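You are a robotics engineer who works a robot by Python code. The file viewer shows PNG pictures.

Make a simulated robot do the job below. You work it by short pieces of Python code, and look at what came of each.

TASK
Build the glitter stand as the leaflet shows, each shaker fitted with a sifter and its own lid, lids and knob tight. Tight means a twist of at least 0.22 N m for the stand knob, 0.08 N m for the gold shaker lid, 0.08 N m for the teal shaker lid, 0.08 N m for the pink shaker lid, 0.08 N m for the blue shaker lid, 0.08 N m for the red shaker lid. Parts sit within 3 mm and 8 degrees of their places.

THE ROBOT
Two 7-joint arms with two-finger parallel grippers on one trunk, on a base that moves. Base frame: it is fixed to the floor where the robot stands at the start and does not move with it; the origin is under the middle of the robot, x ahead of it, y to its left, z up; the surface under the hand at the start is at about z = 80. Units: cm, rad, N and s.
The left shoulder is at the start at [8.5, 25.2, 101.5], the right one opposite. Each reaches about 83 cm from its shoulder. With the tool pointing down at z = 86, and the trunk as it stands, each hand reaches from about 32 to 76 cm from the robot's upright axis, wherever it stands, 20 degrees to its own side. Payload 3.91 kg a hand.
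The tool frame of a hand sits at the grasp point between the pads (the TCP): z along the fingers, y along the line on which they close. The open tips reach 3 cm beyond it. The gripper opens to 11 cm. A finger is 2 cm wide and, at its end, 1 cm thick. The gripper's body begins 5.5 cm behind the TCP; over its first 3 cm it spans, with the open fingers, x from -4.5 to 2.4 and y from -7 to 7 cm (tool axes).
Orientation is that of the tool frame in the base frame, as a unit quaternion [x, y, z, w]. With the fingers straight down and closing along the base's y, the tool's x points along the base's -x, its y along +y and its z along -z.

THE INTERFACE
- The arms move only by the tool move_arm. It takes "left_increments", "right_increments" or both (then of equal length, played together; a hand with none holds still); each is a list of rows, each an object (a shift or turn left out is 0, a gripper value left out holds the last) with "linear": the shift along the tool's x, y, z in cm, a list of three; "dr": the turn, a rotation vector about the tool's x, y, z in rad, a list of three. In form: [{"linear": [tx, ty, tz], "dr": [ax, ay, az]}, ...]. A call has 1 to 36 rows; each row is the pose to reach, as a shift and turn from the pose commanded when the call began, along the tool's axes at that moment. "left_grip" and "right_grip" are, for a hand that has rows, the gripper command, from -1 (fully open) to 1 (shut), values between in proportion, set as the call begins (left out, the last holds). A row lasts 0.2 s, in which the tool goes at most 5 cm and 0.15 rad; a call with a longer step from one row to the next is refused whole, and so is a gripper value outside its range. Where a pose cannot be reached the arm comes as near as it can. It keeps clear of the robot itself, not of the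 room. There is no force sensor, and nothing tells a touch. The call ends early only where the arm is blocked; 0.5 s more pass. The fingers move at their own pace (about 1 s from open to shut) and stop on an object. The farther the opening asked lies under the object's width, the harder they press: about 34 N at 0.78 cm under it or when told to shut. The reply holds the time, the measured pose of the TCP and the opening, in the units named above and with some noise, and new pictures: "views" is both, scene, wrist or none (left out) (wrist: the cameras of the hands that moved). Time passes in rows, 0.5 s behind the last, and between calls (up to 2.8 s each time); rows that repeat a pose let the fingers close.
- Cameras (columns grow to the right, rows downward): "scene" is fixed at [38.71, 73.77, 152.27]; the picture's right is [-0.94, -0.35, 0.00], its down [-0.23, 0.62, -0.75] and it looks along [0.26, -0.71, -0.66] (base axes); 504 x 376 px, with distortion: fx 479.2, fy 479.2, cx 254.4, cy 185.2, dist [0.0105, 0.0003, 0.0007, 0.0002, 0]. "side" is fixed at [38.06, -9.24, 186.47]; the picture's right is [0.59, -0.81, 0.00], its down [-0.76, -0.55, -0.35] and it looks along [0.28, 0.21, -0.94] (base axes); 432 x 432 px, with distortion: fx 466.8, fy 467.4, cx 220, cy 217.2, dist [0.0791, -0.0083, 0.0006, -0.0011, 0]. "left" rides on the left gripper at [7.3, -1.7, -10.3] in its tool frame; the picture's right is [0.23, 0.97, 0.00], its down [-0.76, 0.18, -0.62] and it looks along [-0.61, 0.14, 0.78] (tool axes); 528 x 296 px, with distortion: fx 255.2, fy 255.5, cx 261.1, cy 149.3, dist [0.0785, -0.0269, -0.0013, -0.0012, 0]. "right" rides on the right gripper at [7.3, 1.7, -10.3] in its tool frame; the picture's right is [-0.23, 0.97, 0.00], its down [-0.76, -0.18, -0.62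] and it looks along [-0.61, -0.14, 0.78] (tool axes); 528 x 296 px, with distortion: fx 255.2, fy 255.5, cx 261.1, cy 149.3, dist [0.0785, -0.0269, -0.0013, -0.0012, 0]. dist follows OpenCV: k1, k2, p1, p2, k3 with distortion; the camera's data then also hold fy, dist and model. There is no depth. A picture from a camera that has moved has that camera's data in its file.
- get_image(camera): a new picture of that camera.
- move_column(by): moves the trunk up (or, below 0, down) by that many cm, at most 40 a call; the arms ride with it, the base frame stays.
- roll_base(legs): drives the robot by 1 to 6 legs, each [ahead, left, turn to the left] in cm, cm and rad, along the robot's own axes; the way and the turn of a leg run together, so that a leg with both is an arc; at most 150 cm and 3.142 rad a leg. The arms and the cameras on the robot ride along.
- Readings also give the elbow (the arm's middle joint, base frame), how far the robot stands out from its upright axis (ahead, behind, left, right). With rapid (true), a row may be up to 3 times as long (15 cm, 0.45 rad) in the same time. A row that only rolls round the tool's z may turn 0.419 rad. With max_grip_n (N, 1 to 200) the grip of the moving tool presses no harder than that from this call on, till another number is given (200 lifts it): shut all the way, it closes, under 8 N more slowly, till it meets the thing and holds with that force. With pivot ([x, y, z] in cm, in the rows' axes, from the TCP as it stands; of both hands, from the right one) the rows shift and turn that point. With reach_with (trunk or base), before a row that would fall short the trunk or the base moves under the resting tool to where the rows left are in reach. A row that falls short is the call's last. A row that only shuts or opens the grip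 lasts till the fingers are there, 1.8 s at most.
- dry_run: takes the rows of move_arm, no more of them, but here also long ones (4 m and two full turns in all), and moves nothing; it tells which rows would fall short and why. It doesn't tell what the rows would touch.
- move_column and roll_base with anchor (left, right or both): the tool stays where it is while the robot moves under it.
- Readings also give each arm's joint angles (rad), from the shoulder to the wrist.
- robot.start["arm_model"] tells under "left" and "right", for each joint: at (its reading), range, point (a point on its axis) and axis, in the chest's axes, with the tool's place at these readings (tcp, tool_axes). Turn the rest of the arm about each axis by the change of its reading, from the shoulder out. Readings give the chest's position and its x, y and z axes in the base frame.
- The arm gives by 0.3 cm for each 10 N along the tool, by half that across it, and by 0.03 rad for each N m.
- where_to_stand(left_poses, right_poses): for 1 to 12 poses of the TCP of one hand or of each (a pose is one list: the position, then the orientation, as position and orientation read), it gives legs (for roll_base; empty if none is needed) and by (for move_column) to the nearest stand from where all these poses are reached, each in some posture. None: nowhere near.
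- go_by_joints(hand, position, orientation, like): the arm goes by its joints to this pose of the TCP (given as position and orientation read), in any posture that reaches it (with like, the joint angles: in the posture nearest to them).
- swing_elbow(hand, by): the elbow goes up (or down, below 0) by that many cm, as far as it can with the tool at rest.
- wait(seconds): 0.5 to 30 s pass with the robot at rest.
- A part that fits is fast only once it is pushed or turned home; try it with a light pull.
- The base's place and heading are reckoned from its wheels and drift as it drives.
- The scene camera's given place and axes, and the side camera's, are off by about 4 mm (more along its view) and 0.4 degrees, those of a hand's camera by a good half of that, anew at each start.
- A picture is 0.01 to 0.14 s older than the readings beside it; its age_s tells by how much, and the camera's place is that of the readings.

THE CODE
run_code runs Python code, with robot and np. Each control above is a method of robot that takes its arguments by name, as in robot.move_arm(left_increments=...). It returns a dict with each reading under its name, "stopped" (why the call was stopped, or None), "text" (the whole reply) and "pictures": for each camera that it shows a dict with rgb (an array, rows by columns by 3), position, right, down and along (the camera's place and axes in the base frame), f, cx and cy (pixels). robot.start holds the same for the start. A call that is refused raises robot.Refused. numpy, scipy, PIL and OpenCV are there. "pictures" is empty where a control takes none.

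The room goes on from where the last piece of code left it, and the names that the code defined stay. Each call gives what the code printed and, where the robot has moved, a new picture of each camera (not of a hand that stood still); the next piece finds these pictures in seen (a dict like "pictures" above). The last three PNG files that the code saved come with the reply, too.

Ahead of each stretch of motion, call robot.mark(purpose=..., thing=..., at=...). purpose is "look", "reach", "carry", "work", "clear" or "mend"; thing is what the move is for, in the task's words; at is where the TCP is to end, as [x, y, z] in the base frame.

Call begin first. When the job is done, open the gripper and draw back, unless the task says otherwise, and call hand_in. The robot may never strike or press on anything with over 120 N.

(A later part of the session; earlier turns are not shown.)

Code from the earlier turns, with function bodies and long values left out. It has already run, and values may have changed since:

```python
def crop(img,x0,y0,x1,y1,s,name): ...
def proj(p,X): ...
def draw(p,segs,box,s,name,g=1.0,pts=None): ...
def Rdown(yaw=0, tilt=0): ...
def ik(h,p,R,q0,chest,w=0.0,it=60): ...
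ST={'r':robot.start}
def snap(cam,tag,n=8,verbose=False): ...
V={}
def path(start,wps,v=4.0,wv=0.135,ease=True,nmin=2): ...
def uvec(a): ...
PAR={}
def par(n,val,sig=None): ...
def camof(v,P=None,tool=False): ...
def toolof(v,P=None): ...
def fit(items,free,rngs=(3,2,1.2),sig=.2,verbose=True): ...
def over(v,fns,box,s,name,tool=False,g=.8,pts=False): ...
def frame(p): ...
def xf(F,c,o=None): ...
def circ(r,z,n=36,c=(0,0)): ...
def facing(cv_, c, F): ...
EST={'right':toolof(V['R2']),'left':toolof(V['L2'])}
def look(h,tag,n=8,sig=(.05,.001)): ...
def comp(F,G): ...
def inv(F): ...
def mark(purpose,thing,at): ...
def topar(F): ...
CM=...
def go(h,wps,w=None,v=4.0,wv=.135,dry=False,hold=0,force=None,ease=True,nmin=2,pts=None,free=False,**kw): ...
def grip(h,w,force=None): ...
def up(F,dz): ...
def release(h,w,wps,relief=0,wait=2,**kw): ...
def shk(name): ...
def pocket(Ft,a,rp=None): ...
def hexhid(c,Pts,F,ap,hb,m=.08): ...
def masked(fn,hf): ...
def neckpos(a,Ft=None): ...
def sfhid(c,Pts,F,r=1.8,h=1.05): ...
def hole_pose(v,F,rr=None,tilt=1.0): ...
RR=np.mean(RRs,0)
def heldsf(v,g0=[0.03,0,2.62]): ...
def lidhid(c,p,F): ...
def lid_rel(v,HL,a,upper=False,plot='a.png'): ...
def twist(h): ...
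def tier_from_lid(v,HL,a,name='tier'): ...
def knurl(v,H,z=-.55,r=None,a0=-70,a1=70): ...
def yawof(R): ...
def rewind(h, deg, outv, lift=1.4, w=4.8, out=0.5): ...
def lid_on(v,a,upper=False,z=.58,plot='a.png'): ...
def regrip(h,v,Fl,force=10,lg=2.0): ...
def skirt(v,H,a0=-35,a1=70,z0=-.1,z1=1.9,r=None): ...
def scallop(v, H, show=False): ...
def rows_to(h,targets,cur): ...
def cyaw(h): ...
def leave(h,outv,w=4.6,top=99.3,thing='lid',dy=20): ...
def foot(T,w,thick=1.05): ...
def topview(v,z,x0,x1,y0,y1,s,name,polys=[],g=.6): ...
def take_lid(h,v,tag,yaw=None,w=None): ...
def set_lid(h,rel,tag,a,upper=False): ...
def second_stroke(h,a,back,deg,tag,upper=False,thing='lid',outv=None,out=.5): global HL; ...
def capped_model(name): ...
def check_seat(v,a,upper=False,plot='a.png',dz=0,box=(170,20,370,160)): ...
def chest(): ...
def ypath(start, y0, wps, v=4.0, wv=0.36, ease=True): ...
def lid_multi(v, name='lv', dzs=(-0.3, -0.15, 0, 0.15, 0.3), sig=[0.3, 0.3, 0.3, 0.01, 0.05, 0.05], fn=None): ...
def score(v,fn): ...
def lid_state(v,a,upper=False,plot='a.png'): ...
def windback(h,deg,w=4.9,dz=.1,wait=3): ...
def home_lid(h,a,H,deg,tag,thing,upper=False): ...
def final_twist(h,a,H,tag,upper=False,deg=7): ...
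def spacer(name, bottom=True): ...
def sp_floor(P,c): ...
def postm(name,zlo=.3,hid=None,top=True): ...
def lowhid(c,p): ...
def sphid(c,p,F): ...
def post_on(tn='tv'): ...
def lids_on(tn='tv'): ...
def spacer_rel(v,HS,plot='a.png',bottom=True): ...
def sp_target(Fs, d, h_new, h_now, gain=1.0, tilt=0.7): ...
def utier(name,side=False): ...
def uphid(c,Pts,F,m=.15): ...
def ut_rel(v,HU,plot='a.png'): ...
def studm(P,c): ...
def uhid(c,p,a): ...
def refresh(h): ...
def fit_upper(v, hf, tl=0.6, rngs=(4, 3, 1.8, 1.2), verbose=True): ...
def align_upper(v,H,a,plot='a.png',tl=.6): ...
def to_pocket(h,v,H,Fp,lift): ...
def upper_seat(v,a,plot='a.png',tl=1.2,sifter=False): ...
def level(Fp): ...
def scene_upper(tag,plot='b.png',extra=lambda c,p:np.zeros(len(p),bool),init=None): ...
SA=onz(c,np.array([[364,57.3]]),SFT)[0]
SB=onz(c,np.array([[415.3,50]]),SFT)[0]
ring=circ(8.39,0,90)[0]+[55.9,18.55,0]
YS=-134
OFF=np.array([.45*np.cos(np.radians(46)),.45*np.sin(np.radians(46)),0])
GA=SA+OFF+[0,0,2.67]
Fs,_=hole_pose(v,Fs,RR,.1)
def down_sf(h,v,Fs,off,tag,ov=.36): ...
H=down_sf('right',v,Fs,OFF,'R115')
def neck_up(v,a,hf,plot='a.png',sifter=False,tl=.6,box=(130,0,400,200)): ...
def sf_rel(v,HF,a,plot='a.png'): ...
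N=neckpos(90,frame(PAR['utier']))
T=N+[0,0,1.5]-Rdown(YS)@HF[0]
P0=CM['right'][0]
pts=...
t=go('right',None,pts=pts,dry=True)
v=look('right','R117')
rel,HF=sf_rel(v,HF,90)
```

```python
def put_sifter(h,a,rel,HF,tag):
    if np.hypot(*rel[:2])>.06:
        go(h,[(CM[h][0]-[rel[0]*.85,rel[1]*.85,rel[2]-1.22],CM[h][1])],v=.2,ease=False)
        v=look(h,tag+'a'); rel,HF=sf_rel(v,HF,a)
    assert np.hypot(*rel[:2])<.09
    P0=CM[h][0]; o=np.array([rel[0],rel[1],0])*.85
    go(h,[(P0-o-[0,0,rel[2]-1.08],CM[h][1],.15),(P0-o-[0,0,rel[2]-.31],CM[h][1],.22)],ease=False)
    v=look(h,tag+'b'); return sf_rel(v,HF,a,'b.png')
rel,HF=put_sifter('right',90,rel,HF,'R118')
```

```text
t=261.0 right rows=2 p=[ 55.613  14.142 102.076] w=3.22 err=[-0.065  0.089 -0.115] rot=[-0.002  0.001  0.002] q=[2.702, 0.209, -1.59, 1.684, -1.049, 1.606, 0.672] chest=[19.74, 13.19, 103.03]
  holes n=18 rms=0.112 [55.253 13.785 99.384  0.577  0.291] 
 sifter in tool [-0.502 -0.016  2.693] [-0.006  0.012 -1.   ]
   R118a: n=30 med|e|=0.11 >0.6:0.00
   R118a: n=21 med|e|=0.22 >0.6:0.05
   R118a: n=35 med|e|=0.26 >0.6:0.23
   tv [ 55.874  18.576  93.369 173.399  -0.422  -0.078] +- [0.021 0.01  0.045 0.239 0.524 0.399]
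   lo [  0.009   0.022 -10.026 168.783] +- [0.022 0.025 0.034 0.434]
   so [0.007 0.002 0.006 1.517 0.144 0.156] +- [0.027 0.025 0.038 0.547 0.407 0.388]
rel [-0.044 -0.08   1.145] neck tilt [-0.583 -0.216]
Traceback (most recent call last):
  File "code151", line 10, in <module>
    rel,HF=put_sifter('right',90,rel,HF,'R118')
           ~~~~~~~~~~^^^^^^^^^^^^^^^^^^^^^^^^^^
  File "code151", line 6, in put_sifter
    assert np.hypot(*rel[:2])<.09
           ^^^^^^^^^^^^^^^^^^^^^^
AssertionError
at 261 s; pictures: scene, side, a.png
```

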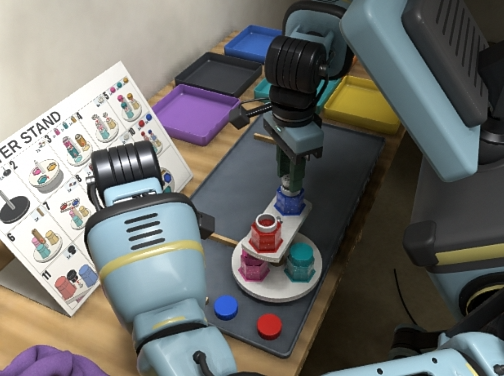

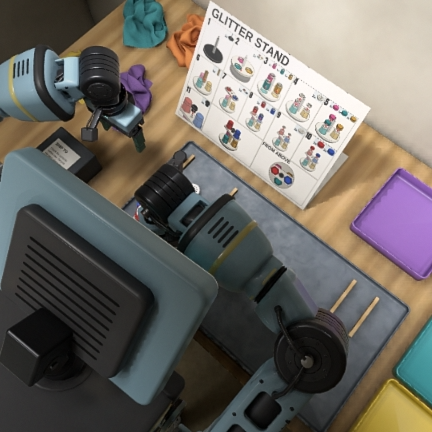

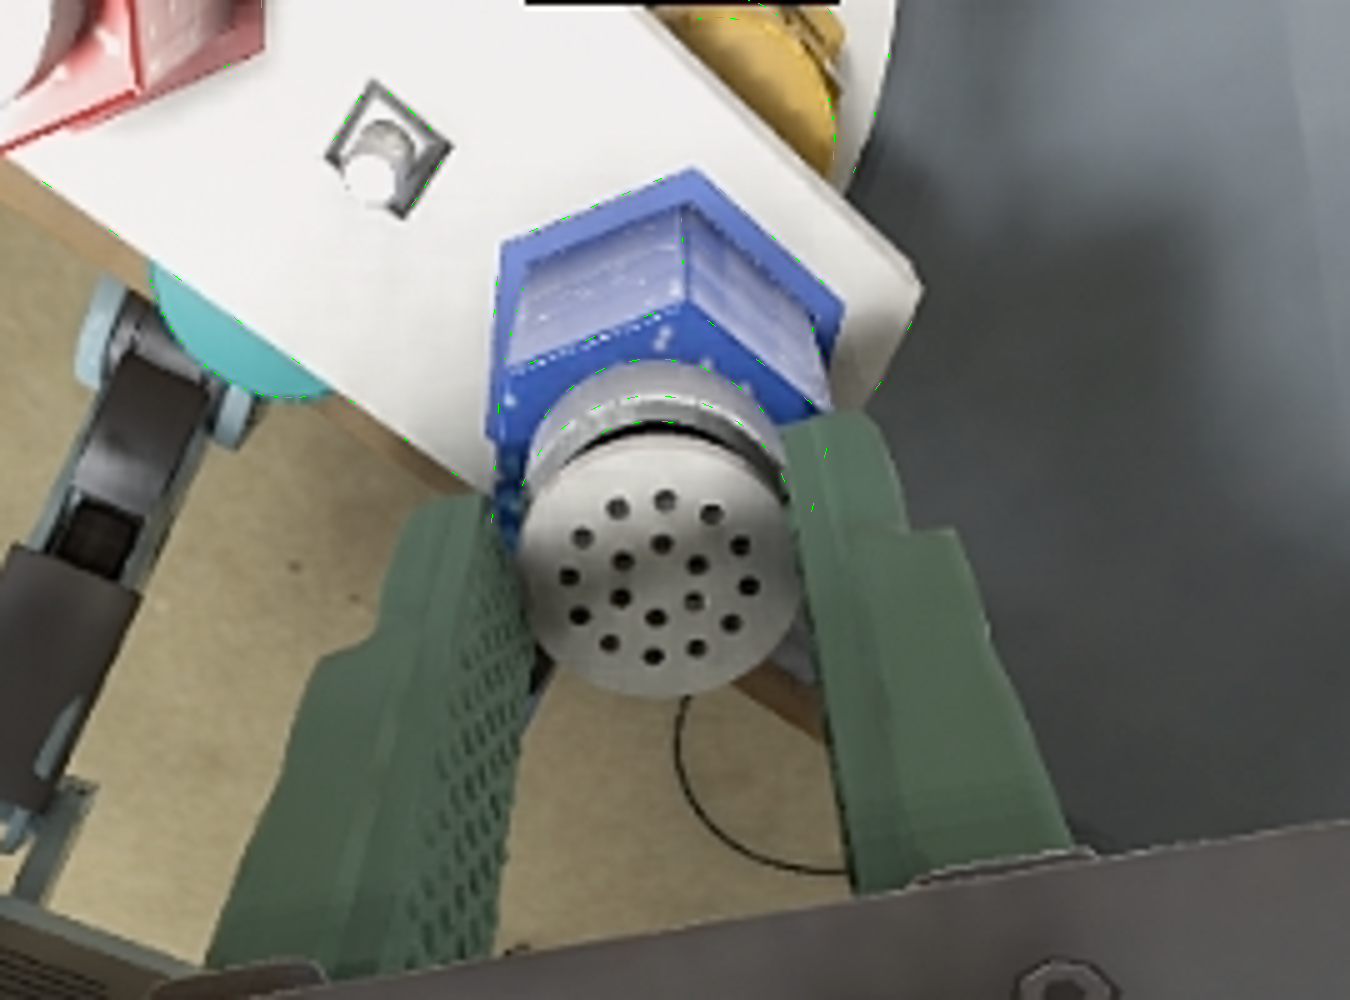

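```python
h='right'; P0=CM[h][0]; o=np.array([rel[0],rel[1],0])*.6
go(h,[(P0-o-[0,0,rel[2]-1.08],CM[h][1],.15),(P0-o-[0,0,rel[2]-.31],CM[h][1],.22)],ease=False)
v=look(h,'R118b'); rel,HF=sf_rel(v,HF,90,'b.png')
```

```text
t=262.6 right rows=7 p=[ 55.595  13.933 101.157] w=3.22 err=[-0.045 -0.056  0.13 ] rot=[-0.001  0.     0.002] q=[2.688, 0.215, -1.599, 1.702, -1.065, 1.59, 0.679] chest=[19.71, 13.16, 103.04]
  holes n=18 rms=0.127 [55.233 13.577 98.459  0.58   0.195] 
 sifter in tool [-0.505 -0.017  2.699] [-0.006  0.01  -1.   ]
   R118b: n=30 med|e|=0.15 >0.6:0.03
   R118b: n=22 med|e|=0.20 >0.6:0.09
   R118b: n=30 med|e|=0.16 >0.6:0.07
   tv [ 55.878  18.466  93.381 173.813   0.584  -0.155] +- [0.016 0.01  0.039 0.199 0.544 0.394]
   lo [  0.01    0.02  -10.019 168.808] +- [0.019 0.017 0.033 0.229]
   so [0.033 0.006 0.006 1.285 0.061 0.222] +- [0.026 0.024 0.038 0.479 0.409 0.383]
rel [-0.062 -0.081  0.291] neck tilt [ 0.5   -0.369]
at 263 s; pictures: scene, right, side, b.png
```

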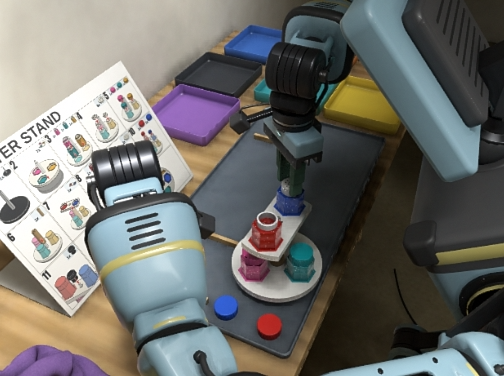

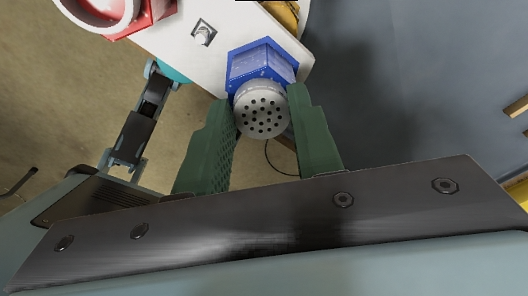

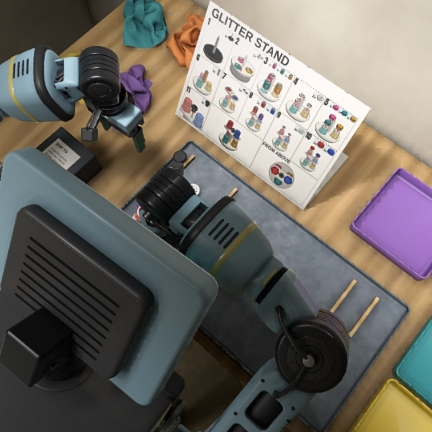

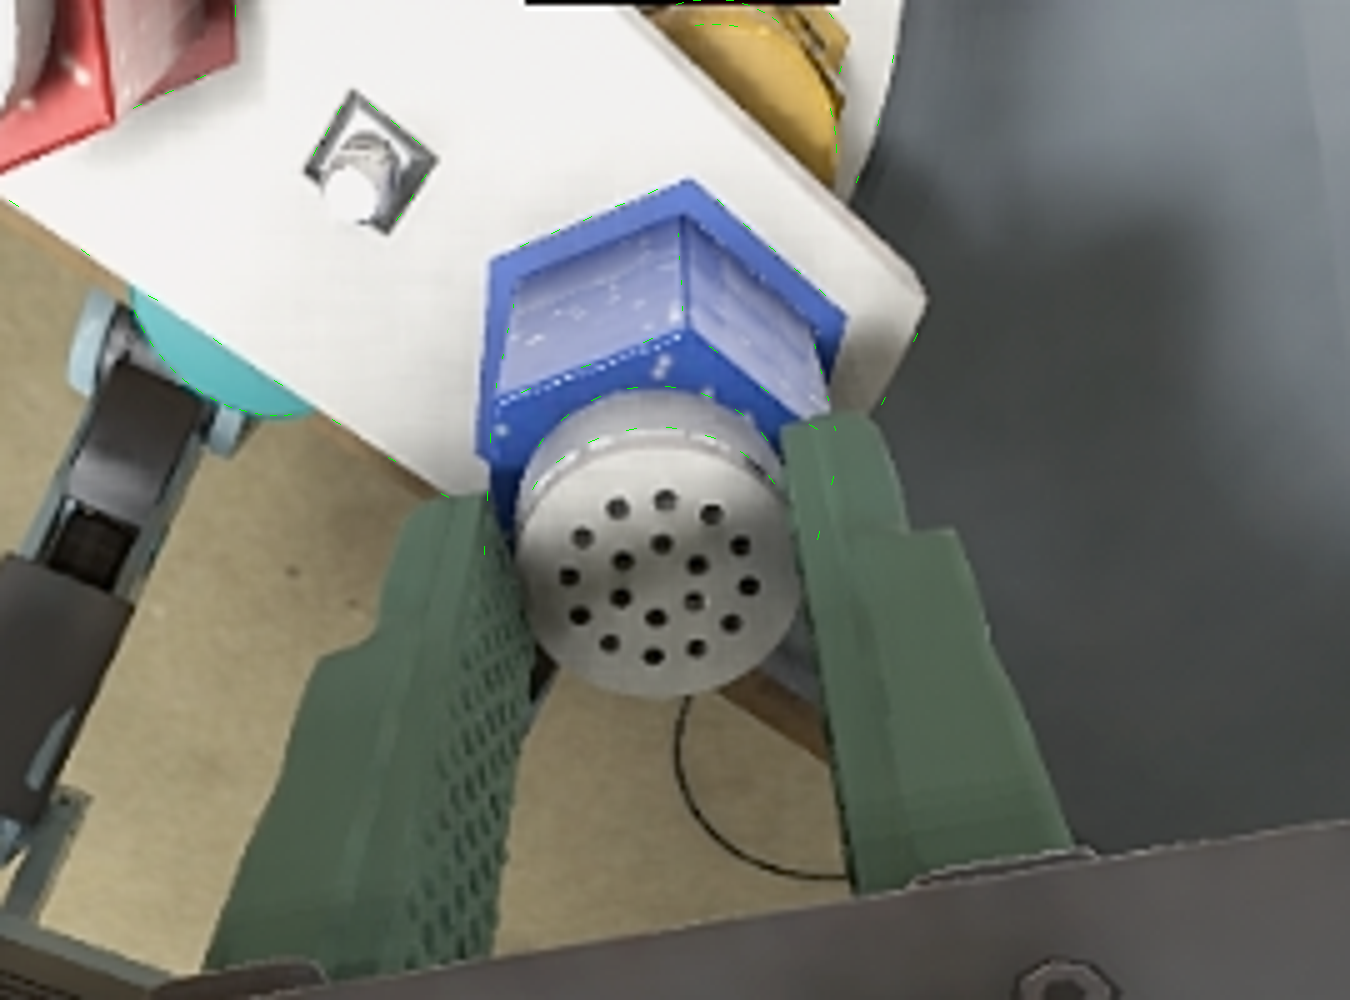

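```python
P0=CM['right'][0]; R0=CM['right'][1]
mark('clear','sifter',P0+[0,0,1.8])
release('right',4.5,[(P0+[0,0,1.8],R0,1.0)],relief=.03,wait=3)
def sf_check(v,a,plot='b.png'):
    g=neckpos(a,frame(PAR['utier']))+[0,0,.32]
    Fs,_=hole_pose(v,(g,np.eye(3)),RR); Fs,_=hole_pose(v,Fs,RR)
    Nk=neck_up(v,a,lambda c,p:sfhid(c,p,Fs),plot,sifter=True); print('rel',Fs[0]-Nk[0],'tilt',topar(Fs)[4:])
v=look('right','R119'); sf_check(v,90)
GB=SB+[0,0,2.67]
pts=ypath(CM['right'],YS,[([62,17,103.3],YS),([70,22.4,98],YS-3),(GB+[0,0,3.0],YS-4,2.4)],v=3.8,wv=.14)
t=go('right',None,pts=pts,dry=True); assert 'every row is in reach' in t
mark('reach','sifter',GB)
go('right',None,pts=pts)
v=look('right','R120')
Fs,_=hole_pose(v,(SB,np.eye(3)),RR,.1); Fs,_=hole_pose(v,Fs,RR,.1)
```

```text
t=264.7 right rows=7 p=[ 55.57   14.189 102.718] w=4.51 err=[-0.07   0.2   -0.109] rot=[-0.001  0.     0.002] q=[2.707, 0.208, -1.578, 1.672, -1.044, 1.62, 0.668] chest=[19.74, 13.19, 103.03]
  holes n=18 rms=0.074 [55.232 13.928 98.493 -0.069 -0.184] 
  holes n=18 rms=0.074 [55.231 13.928 98.492 -0.072 -0.18 ] 
   R119: n=32 med|e|=0.08 >0.6:0.00
   R119: n=22 med|e|=0.11 >0.6:0.18
   R119: n=30 med|e|=0.24 >0.6:0.23
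   tv [ 55.885  18.699  93.406 172.883   0.174  -0.087] +- [0.019 0.009 0.044 0.225 0.529 0.384]
   lo [ -0.012  -0.007 -10.013 169.087] +- [0.02  0.024 0.034 0.389]
   so [-0.015  0.016  0.006  1.317  0.003  0.07 ] +- [0.027 0.029 0.038 0.51  0.407 0.385]
rel [-0.058  0.017  0.266] tilt [-0.072 -0.18 ]
11 rows: right hand would fall short: row 5, 6, 7, 8, 9, 10, 11 (row 5: the arm would meet the robot's body; short by 0.6 cm and 0.0 rad; another posture of the arm reaches the last pose; with reach_with the robot looks for a place from which the rows are in reach)
Traceback (most recent call last):
  File "code153", line 12, in <module>
    t=go('right',None,pts=pts,dry=True); assert 'every row is in reach' in t
                                                ^^^^^^^^^^^^^^^^^^^^^^^^^^^^
AssertionError
at 265 s; pictures: scene, right, side, b.png
```

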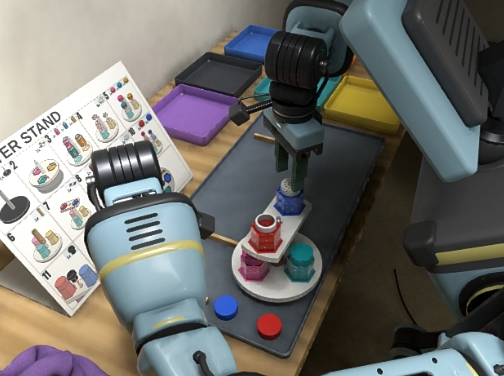

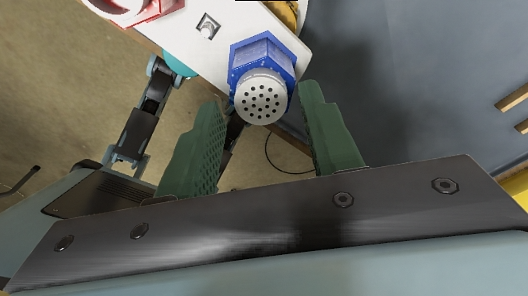

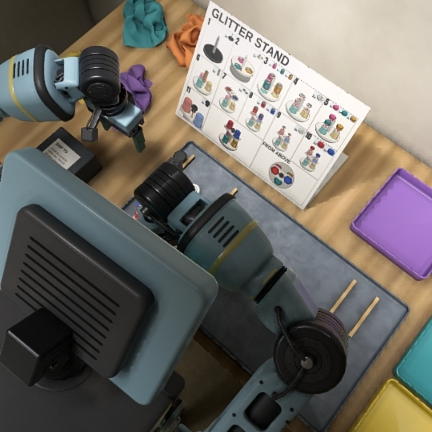

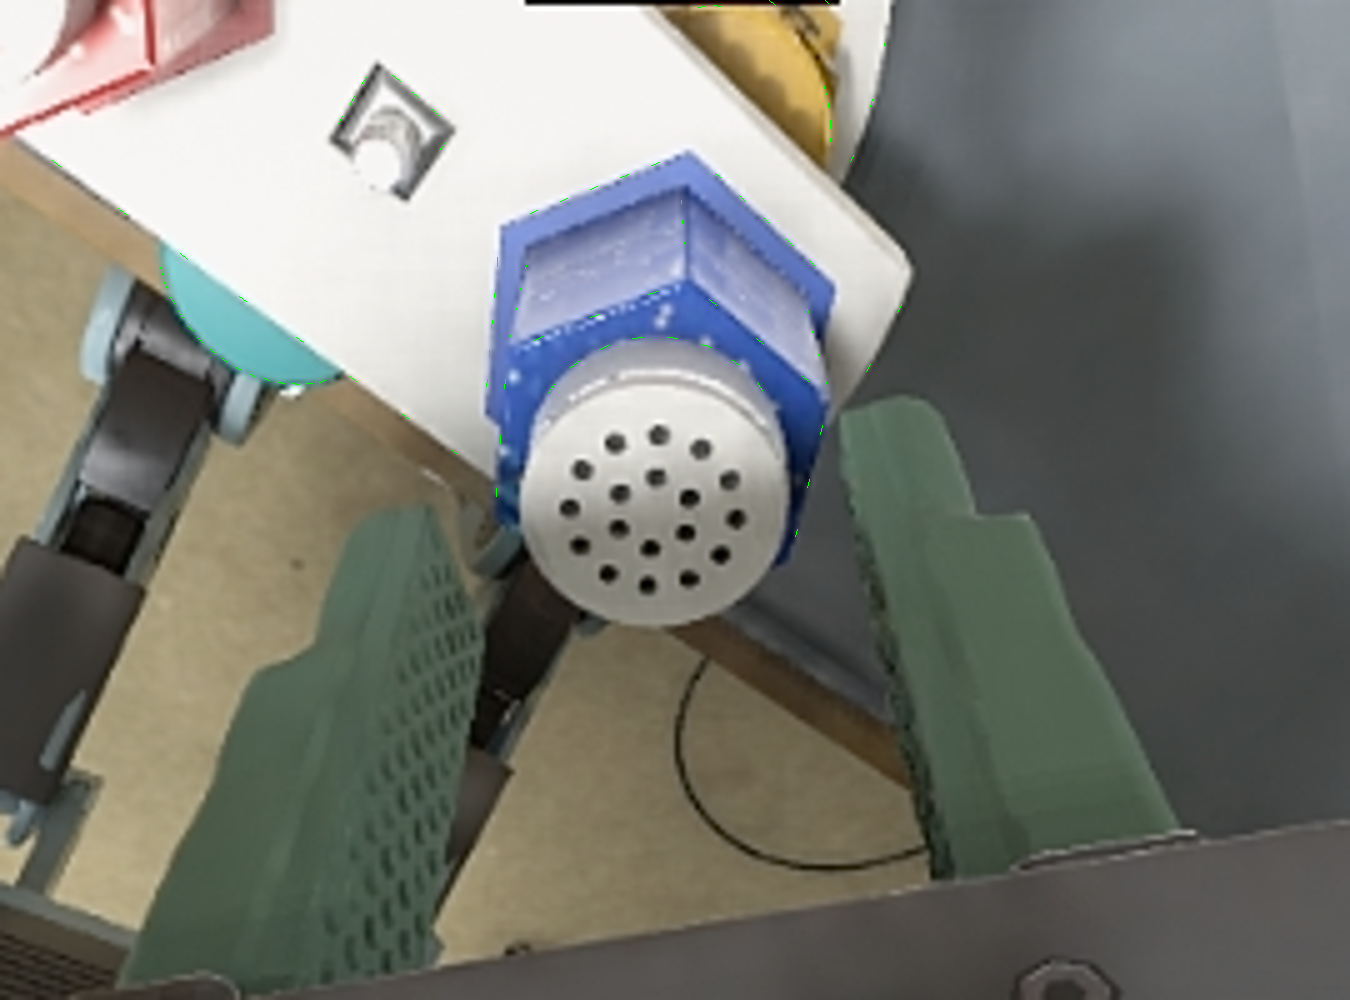

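```python
q=ST['r']['right_joint angles']; Gc=neckpos(120); print(Gc)
def ik_path(h,pts,q,w=.03):
    out=[]
    for p,R in pts:
        q,e1,e2,el=ik(h,p,R,q,chest(),w,25); out.append((q,e1,e2,el))
    return out
for yw,tl in[(-104.5,-55),(-104.5,-65),(-284.5,55),(-284.5,65)]:
    R=Rdown(yw,tl); p=np.array([Gc[0],Gc[1],86.5])-R[:,2]*2
    pts=[(np.array([58,2,103])*(1-u)+(p-R[:,2]*7)*u,Rdown(-134+(yw+134)*u,tl*u)) for u in np.linspace(0,1,14)]+[(p,R)]
    o=ik_path('right',pts,q); print(yw,tl,p,o[-1])
    go('right',None,pts=pts,dry=True)
```

```text
[57.453 14.032 88.2  ]
-104.5 -55 [57.042 12.445 87.647] (array([ 1.854,  0.746, -1.332,  2.242, -1.903,  0.779,  0.191]), np.float64(2.2748467065386707e-14), np.float64(2.1323125158175031e-16), array([ 46.63 , -32.48 ,  94.228]))
15 rows: every row is in reach
-104.5 -65 [56.999 12.277 87.345] (array([ 1.745,  0.804, -1.319,  2.257, -1.973,  0.575,  0.144]), np.float64(8.881784197001252e-15), np.float64(5.798677522181787e-16), array([ 44.537, -33.976,  92.058]))
15 rows: every row is in reach
-284.5 55 [57.042 12.445 87.647] (array([ 1.382,  0.529, -0.793,  2.242, -1.981,  1.214,  2.982]), np.float64(0.010886785891302209), np.float64(0.15063857138890696), array([ 43.736, -27.003,  82.121]))
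15 rows: every row is in reach
-284.5 65 [56.999 12.277 87.345] (array([ 1.274,  0.59 , -0.774,  2.257, -1.971,  0.988,  2.982]), np.float64(0.002215632614668475), np.float64(0.05797198695344702), array([ 40.909, -28.812,  80.634]))
15 rows: every row is in reach
at 265 s; pictures: scene, side
```

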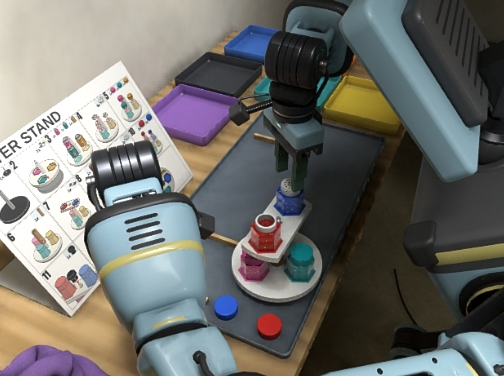

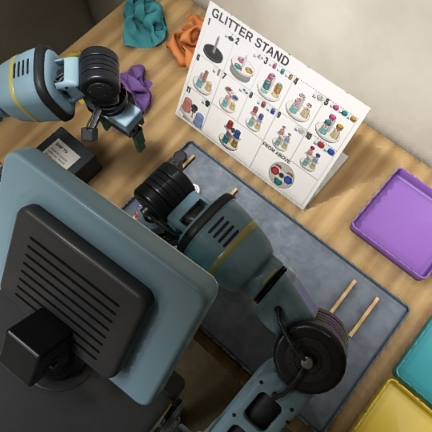

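```python
RH=Rdown(-104.5,-62); PH=np.array([Gc[0],Gc[1],86.3])-RH[:,2]*2; PRE=PH-RH[:,2]*12; print(PH,PRE)
pts=path(CM['right'],[(np.array([56,6,102.5]),Rdown(-125,-18)),(PRE,RH)],3.5)
for p,R in pts: print(p)
t=go('right',None,pts=pts,dry=True); assert 'every row is in reach' in t
mark('clear','sifter',PRE)
go('right',None,pts=pts,w=6.0)
print(ST['r']['right_elbow'])
refresh('left'); q=ST['r']['left_joint angles']
for yw in(-134,-90,-45,45,90): print(yw,ik('left',SB+[0,0,2.67],Rdown(yw),np.r_[q[:6],q[6]+np.radians(yw)],chest(),0)[:3])
```

```text
[57.01  12.322 87.239] [54.358  2.064 92.873]
[ 55.721  12.713 102.82 ]
[ 55.872   9.851 102.758]
[ 55.982   6.977 102.61 ]
[ 55.994   5.554 102.376]
[ 55.928   4.576 101.755]
[ 55.788   3.737 100.714]
[55.572  3.052 99.298]
[55.276  2.535 97.549]
[54.898  2.202 95.513]
[54.534  2.077 93.706]
[54.358  2.064 92.873]
11 rows: every row is in reach
t=267.3 right rows=11 p=[54.328  2.123 92.826] w=6.01 err=[-0.029  0.059 -0.047] rot=[ 0.001 -0.003 -0.005] q=[1.988, 1.182, -1.384, 2.405, -1.447, 0.557, -0.185] chest=[19.66, 13.12, 103.32]
[36.5, -42.07, 100.06]
left [67.924 39.127 98.009] [68. 39. 98.]
-134 (array([ 2.26 ,  0.4  , -1.665,  1.45 ,  1.657, -1.521, -1.293]), np.float64(7.579396374607699e-07), np.float64(1.6046536170551843e-08))
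-90 (array([ 2.26 ,  0.399, -1.665,  1.449,  1.657, -1.521, -0.526]), np.float64(7.589319182251072e-07), np.float64(1.6063530947085382e-08))
-45 (array([ 2.26 ,  0.399, -1.665,  1.449,  1.657, -1.521,  0.26 ]), np.float64(7.592880846217753e-07), np.float64(1.6067452609728236e-08))
45 (array([ 2.26 ,  0.4  , -1.665,  1.449,  1.657, -1.521,  1.83 ]), np.float64(7.576874073402732e-07), np.float64(1.603470643217984e-08))
90 (array([ 2.26 ,  0.4  , -1.665,  1.449,  1.657, -1.521,  2.616]), np.float64(7.566707403747309e-07), np.float64(1.6017288658939543e-08))
at 267 s; pictures: scene, right, side
```

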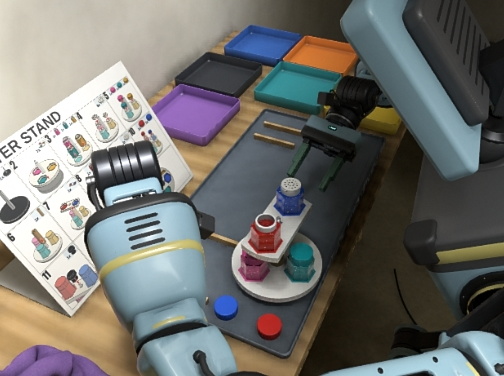

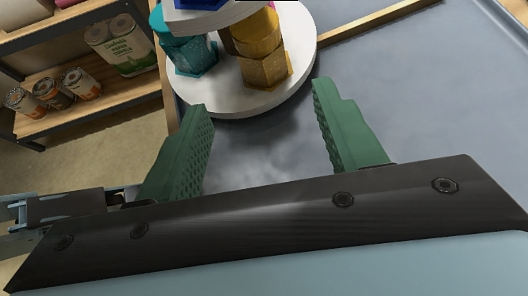

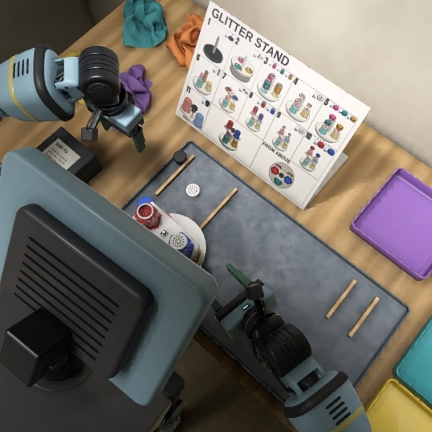

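```python
def boxsegs(T,lo,hi):
    C=np.array([[x,y,z] for x in(lo[0],hi[0]) for y in(lo[1],hi[1]) for z in(lo[2],hi[2])])@T[1].T+T[0]
    return [C[[i,j]] for i in range(8) for j in range(i) if bin(i^j).count('1')==1]
def cylsegs(T,r,z,c=(0,0)):
    P=circ(r,z,32,c)[0]@T[1].T+T[0]; return [P[[i,i-1]] for i in range(32)]
def gsegs(T,h):
    s=1 if h=='right' else -1
    return boxsegs(T,(-2.4,-5.6,-11),(2.4,5.6,-5.5))+boxsegs(T,(-4.5,-3,-11),(-2.4,3,-7))+cylsegs(T,4,-13)+cylsegs(T,4,-17)
def showg(vv,T,h,name,s=7,m=62):
    c=camof(vv); uv=proj(c,(T[0]+T[1]@[0,0,-9])[None])[0].astype(int); H_,W_=vv['rgb'].shape[:2]
    box=(max(0,uv[0]-m),max(0,uv[1]-m),min(W_,uv[0]+m),min(H_,uv[1]+m)); draw(c,gsegs(T,h),box,s,name,.75,None)
sc=snap('scene','scene121',8); sd=snap('side','side121',8)
showg(V['scene58'],toolof(V['R57']),'right','a.png')
showg(sc,EST['right'],'right','b.png')
showg(V['scene112'],toolof(V['R112']),'right','c.png')
```

```text
at 267 s; pictures: a.png, b.png, c.png
```

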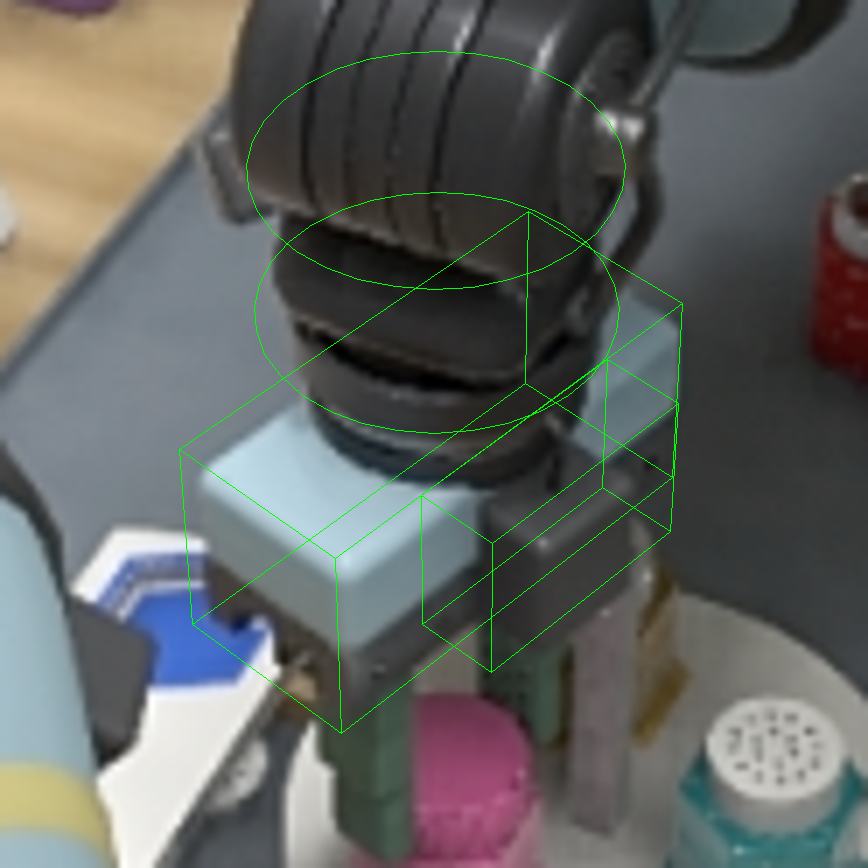

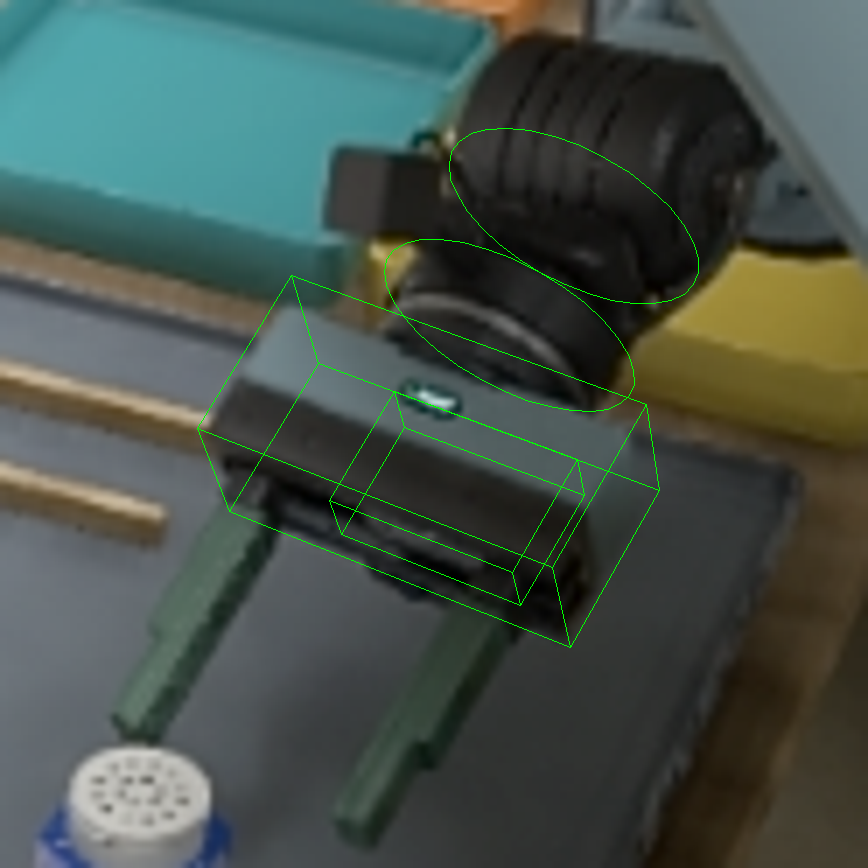

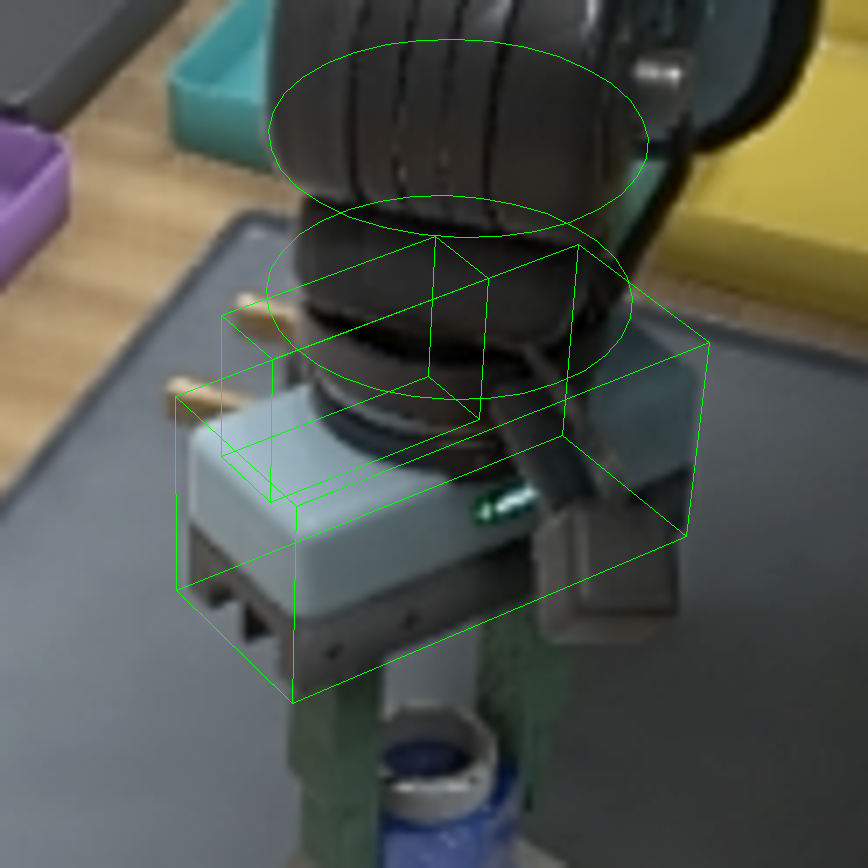

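```python
def gpoints(h,w):
    s=1 if h=='right' else -1; P=[]
    def box(lo,hi,st=.35):
        g=[np.linspace(a,b,max(2,int(np.ceil((b-a)/st))+1)) for a,b in zip(lo,hi)]; X=np.array(np.meshgrid(*g)).reshape(3,-1).T
        return X[np.any((X==np.array(lo))|(X==np.array(hi)),axis=1)]
    parts={'body':box((-2.4,-5.6,-10.5),(2.4,5.6,-5.5)),'box':box((-4.5,-1.9,-11),(-2.4,1.9,-7)),'cam':box((5.9,s*1.7-1.9,-13.6),(10.2,s*1.7+1.9,-9.0)),
           'wrist':np.vstack([circ(3.6,z,40)[0] for z in np.arange(-16.5,-10,.5)]+[circ(5.8,z,40)[0] for z in(-17,-19,-21)])}
    parts['fing']=np.vstack([box((-.97,w/2,.2),(.97,w/2+1.05,3),.2),box((-.97,w/2,-5.5),(.97,w/2+1.48,.2),.2)]); parts['fing']=np.vstack([parts['fing'],parts['fing']*[1,-1,1]])
    return parts
def sd_prism(d2,z,z0,z1):
    dz=np.maximum(z0-z,z-z1); return np.hypot(np.maximum(d2,0),np.maximum(dz,0))+np.minimum(np.maximum(d2,dz),0)
HN=np.array([uvec(60*k)[:2] for k in range(6)])
def stand_sd(X,skip=(),knob=False):
    out=[]
    for nm,angs in(('tier',(0,120,240)),('utier',(90,270))):
        F=frame(PAR[nm]); L=(X-F[0])@F[1]; r=np.hypot(L[:,0],L[:,1])
        if nm not in skip: out.append(sd_prism(r-8.39,L[:,2],-2.7,0) if nm=='tier' else sd_prism(np.maximum(r-7.8,np.abs(L[:,0])-3.4),L[:,2],-1.2,0))
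        for a in angs:
            if (nm,a) in skip: continue
            q=L[:,:2]-4.8*uvec(a)[:2]; out.append(sd_prism((q@HN.T).max(1)-2.09,L[:,2],0,3.75)); out.append(sd_prism(np.hypot(*q.T)-2.07,L[:,2],3.75,5.47))
        if nm=='tier': out.append(sd_prism(r-1.4,L[:,2],0,8.8))
    return np.min(out,axis=0)
def clearance(h,T,w,skip=()):
    return {k:round(float(stand_sd(P@T[1].T+T[0],skip).min()),2) for k,P in gpoints(h,w).items()}
for nm,p in(('sifter',SB+[0,0,2.67]),('red lid',np.array([52.9,30.95,84.24])),('blue lid',np.array([61.25,30.05,84.24]))):
    print(nm)
    for yw in range(-240,101,15):
        c_=clearance('left',(p,Rdown(yw)),5.0)
        if min(c_.values())>.2: print('  ',yw,c_)
```

```text
sifter
   -240 {'body': 4.08, 'box': 6.88, 'cam': 13.83, 'wrist': 7.17, 'fing': 3.55}
   -225 {'body': 4.52, 'box': 6.38, 'cam': 14.73, 'wrist': 7.18, 'fing': 3.7}
   -210 {'body': 5.59, 'box': 5.92, 'cam': 15.52, 'wrist': 7.19, 'fing': 4.19}
   -195 {'body': 6.93, 'box': 5.74, 'cam': 16.14, 'wrist': 7.17, 'fing': 4.95}
   -180 {'body': 7.29, 'box': 6.03, 'cam': 15.9, 'wrist': 7.18, 'fing': 5.89}
   -165 {'body': 6.85, 'box': 5.94, 'cam': 14.8, 'wrist': 7.19, 'fing': 6.67}
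   -150 {'body': 5.82, 'box': 5.74, 'cam': 13.68, 'wrist': 7.17, 'fing': 6.22}
   -135 {'body': 5.21, 'box': 6.03, 'cam': 12.59, 'wrist': 7.18, 'fing': 5.29}
   -120 {'body': 4.36, 'box': 6.75, 'cam': 11.26, 'wrist': 7.19, 'fing': 4.44}
   -105 {'body': 4.09, 'box': 7.77, 'cam': 9.71, 'wrist': 7.17, 'fing': 3.84}
   -90 {'body': 4.5, 'box': 8.52, 'cam': 7.99, 'wrist': 7.18, 'fing': 3.56}
   -75 {'body': 4.39, 'box': 9.23, 'cam': 6.19, 'wrist': 7.19, 'fing': 3.64}
   -60 {'body': 4.08, 'box': 9.99, 'cam': 4.49, 'wrist': 7.17, 'fing': 3.55}
   -45 {'body': 4.52, 'box': 10.76, 'cam': 2.77, 'wrist': 7.18, 'fing': 3.7}
   -30 {'body': 5.59, 'box': 11.34, 'cam': 0.41, 'wrist': 7.19, 'fing': 4.19}
   -15 {'body': 6.93, 'box': 11.88, 'cam': 0.47, 'wrist': 7.17, 'fing': 4.95}
   0 {'body': 7.29, 'box': 12.26, 'cam': 0.93, 'wrist': 7.18, 'fing': 5.89}
   15 {'body': 6.85, 'box': 11.64, 'cam': 1.53, 'wrist': 7.19, 'fing': 6.67}
   30 {'body': 5.82, 'box': 10.94, 'cam': 2.78, 'wrist': 7.17, 'fing': 6.22}
   45 {'body': 5.21, 'box': 10.21, 'cam': 4.6, 'wrist': 7.18, 'fing': 5.29}
   60 {'body': 4.36, 'box': 9.69, 'cam': 6.85, 'wrist': 7.19, 'fing': 4.44}
   75 {'body': 4.09, 'box': 9.1, 'cam': 9.4, 'wrist': 7.17, 'fing': 3.84}
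   90 {'body': 4.5, 'box': 8.43, 'cam': 11.57, 'wrist': 7.18, 'fing': 3.56}
red lid
   -210 {'body': 0.49, 'box': 5.6, 'cam': 1.23, 'wrist': 1.92, 'fing': 1.22}
   -75 {'body': 2.56, 'box': 0.46, 'cam': 10.86, 'wrist': 1.92, 'fing': 3.58}
   -30 {'body': 0.49, 'box': 0.7, 'cam': 7.96, 'wrist': 1.92, 'fing': 1.22}
blue lid
   -120 {'body': 2.42, 'box': 0.32, 'cam': 10.75, 'wrist': 1.86, 'fing': 3.36}
   90 {'body': 1.3, 'box': 6.52, 'cam': 1.05, 'wrist': 1.86, 'fing': 2.29}
at 267 s; pictures: none, as the robot has not moved
```

```python
RL=np.array([52.9,30.95,84.24]); BL=np.array([61.25,30.05,84.24])
topview(V['L90'],81.9,46,70,23,38,45,'a.png',foot((RL,Rdown(-75)),5.0)+foot((BL,Rdown(90)),5.0)+[ring],g=.9)
topview(V['R57'],81.9,46,70,23,38,45,'b.png',foot((RL,Rdown(-30)),5.0)+foot((BL,Rdown(-120)),5.0)+[ring],g=.9)
for nm,p in(('red lid',RL),('blue lid',BL)):
    print(nm)
    for yw in range(-240,121,5):
        for ox in(0,.4,-.4):
            R=Rdown(yw); c_=clearance('left',(p+R[:,0]*ox,R),5.0)
            if min(c_.values())>.65: print('  ',yw,ox,c_)
```

```text
red lid
   -210 -0.4 {'body': 0.86, 'box': 5.93, 'cam': 1.23, 'wrist': 2.13, 'fing': 1.51}
   -85 0.4 {'body': 2.82, 'box': 0.72, 'cam': 11.19, 'wrist': 2.22, 'fing': 3.66}
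   -80 0.4 {'body': 2.94, 'box': 0.84, 'cam': 11.25, 'wrist': 2.23, 'fing': 3.88}
   -75 0.4 {'body': 2.96, 'box': 0.86, 'cam': 11.26, 'wrist': 2.22, 'fing': 3.97}
   -70 0.4 {'body': 2.89, 'box': 0.79, 'cam': 11.19, 'wrist': 2.23, 'fing': 3.75}
   -35 0.4 {'body': 1.1, 'box': 0.73, 'cam': 8.8, 'wrist': 2.15, 'fing': 1.77}
   -30 0.4 {'body': 0.86, 'box': 0.91, 'cam': 8.33, 'wrist': 2.13, 'fing': 1.51}
blue lid
   -160 0.4 {'body': 0.67, 'box': 0.78, 'cam': 9.79, 'wrist': 2.06, 'fing': 1.53}
   -120 0.4 {'body': 2.82, 'box': 0.72, 'cam': 11.15, 'wrist': 2.15, 'fing': 3.76}
   -115 0.4 {'body': 2.88, 'box': 0.78, 'cam': 11.18, 'wrist': 2.15, 'fing': 3.98}
   -110 0.4 {'body': 2.83, 'box': 0.73, 'cam': 11.13, 'wrist': 2.16, 'fing': 3.75}
   90 0 {'body': 1.3, 'box': 6.52, 'cam': 1.05, 'wrist': 1.86, 'fing': 2.29}
   90 0.4 {'body': 0.9, 'box': 6.13, 'cam': 1.1, 'wrist': 1.63, 'fing': 1.89}
   90 -0.4 {'body': 1.7, 'box': 6.91, 'cam': 1.01, 'wrist': 2.13, 'fing': 2.68}
   95 0 {'body': 0.82, 'box': 6.3, 'cam': 1.56, 'wrist': 1.86, 'fing': 2.0}
   95 -0.4 {'body': 1.22, 'box': 6.68, 'cam': 1.48, 'wrist': 2.11, 'fing': 2.38}
   100 -0.4 {'body': 0.76, 'box': 6.44, 'cam': 1.95, 'wrist': 2.11, 'fing': 2.08}
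at 267 s; pictures: a.png, b.png
```

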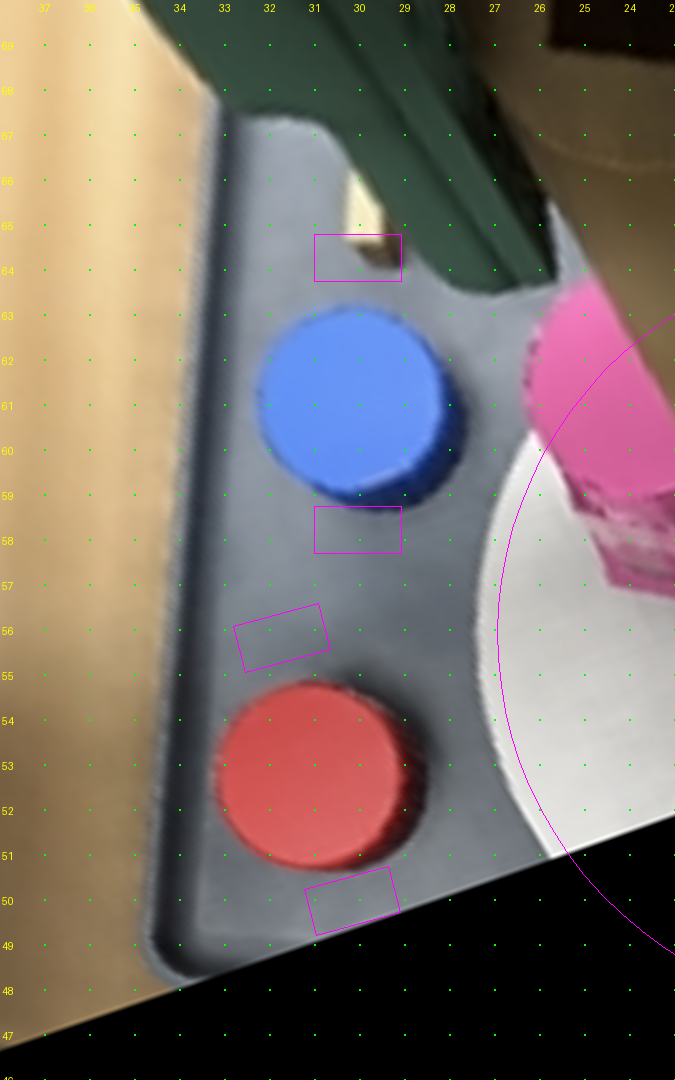

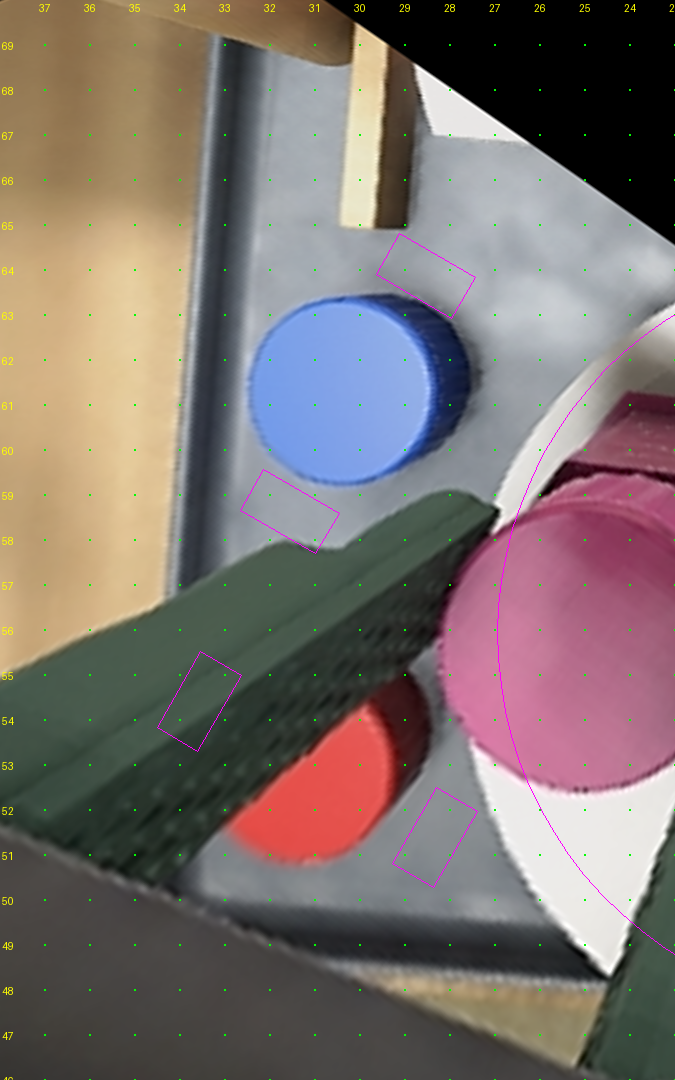

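```python
YS=-65; GB=SB+[0,0,2.67]
pts=ypath(CM['left'],0,[([69.8,30,96],-40),([71,24,91.5],-62),(GB+[0,0,3.0],YS,2.2)],v=3.8,wv=.14)
print(min(min(clearance('left',T,5).values()) for T in pts))
t=go('left',None,pts=pts,dry=True); assert 'every row is in reach' in t
mark('reach','sifter',GB)
go('left',None,pts=pts,w=4.6)
v=look('left','L122')
Fs,_=hole_pose(v,(SB,np.eye(3)),RR,.1); Fs,_=hole_pose(v,Fs,RR,.1)
H=down_sf('left',v,Fs,np.zeros(3),'L123')
assert 2.45<H[0][2]<2.76 and abs(H[0][1])<.3 and abs(H[0][0])<.3
grip('left',0,12); assert 3.1<ST['r']['left_grip_width']<3.5
v=look('left','L124'); HF,_=heldsf(v,[H[0][0],0,H[0][2]])
crop(v['rgb'],190,50,340,170,6,'a.png')
```

```text
4.04
13 rows: every row is in reach
t=270.3 left rows=13 p=[70.945 23.397 87.288] w=4.61 err=[-0.125 -0.022 -0.062] rot=[ 0.002  0.002 -0.004] q=[2.257, 0.4, -1.573, 1.442, 1.642, -1.613, -0.093] chest=[19.67, 13.13, 103.29]
  holes n=18 rms=0.048 [70.941 23.427 81.636  0.008  0.001] 
  holes n=18 rms=0.048 [70.941 23.426 81.635  0.008  0.001] 
t=271.6 left rows=5 p=[70.903 23.483 84.317] w=4.61 err=[-0.163  0.034 -0.02 ] rot=[ 0.001  0.003 -0.001] q=[2.208, 0.407, -1.587, 1.457, 1.602, -1.573, -0.084] chest=[19.66, 13.13, 103.29]
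  holes n=18 rms=0.072 [71.02  23.427 81.597 -0.019  0.035] 
  holes n=18 rms=0.072 [71.02  23.427 81.597 -0.019  0.034] 
 in tool [-0.106  0.089  2.72 ]
t=273.1 left rows=1 p=[70.972 23.531 84.336] w=3.23 err=[-0.094  0.082 -0.001] rot=[ 0.002  0.003 -0.001] q=[2.208, 0.405, -1.587, 1.456, 1.602, -1.574, -0.084] chest=[19.66, 13.13, 103.29]
  holes n=18 rms=0.071 [70.968 23.519 81.674  0.308  0.371] 
 sifter in tool [-0.017 -0.005  2.662] [-0.005  0.002 -1.   ]
at 273 s; pictures: scene, left, side, a.png
```

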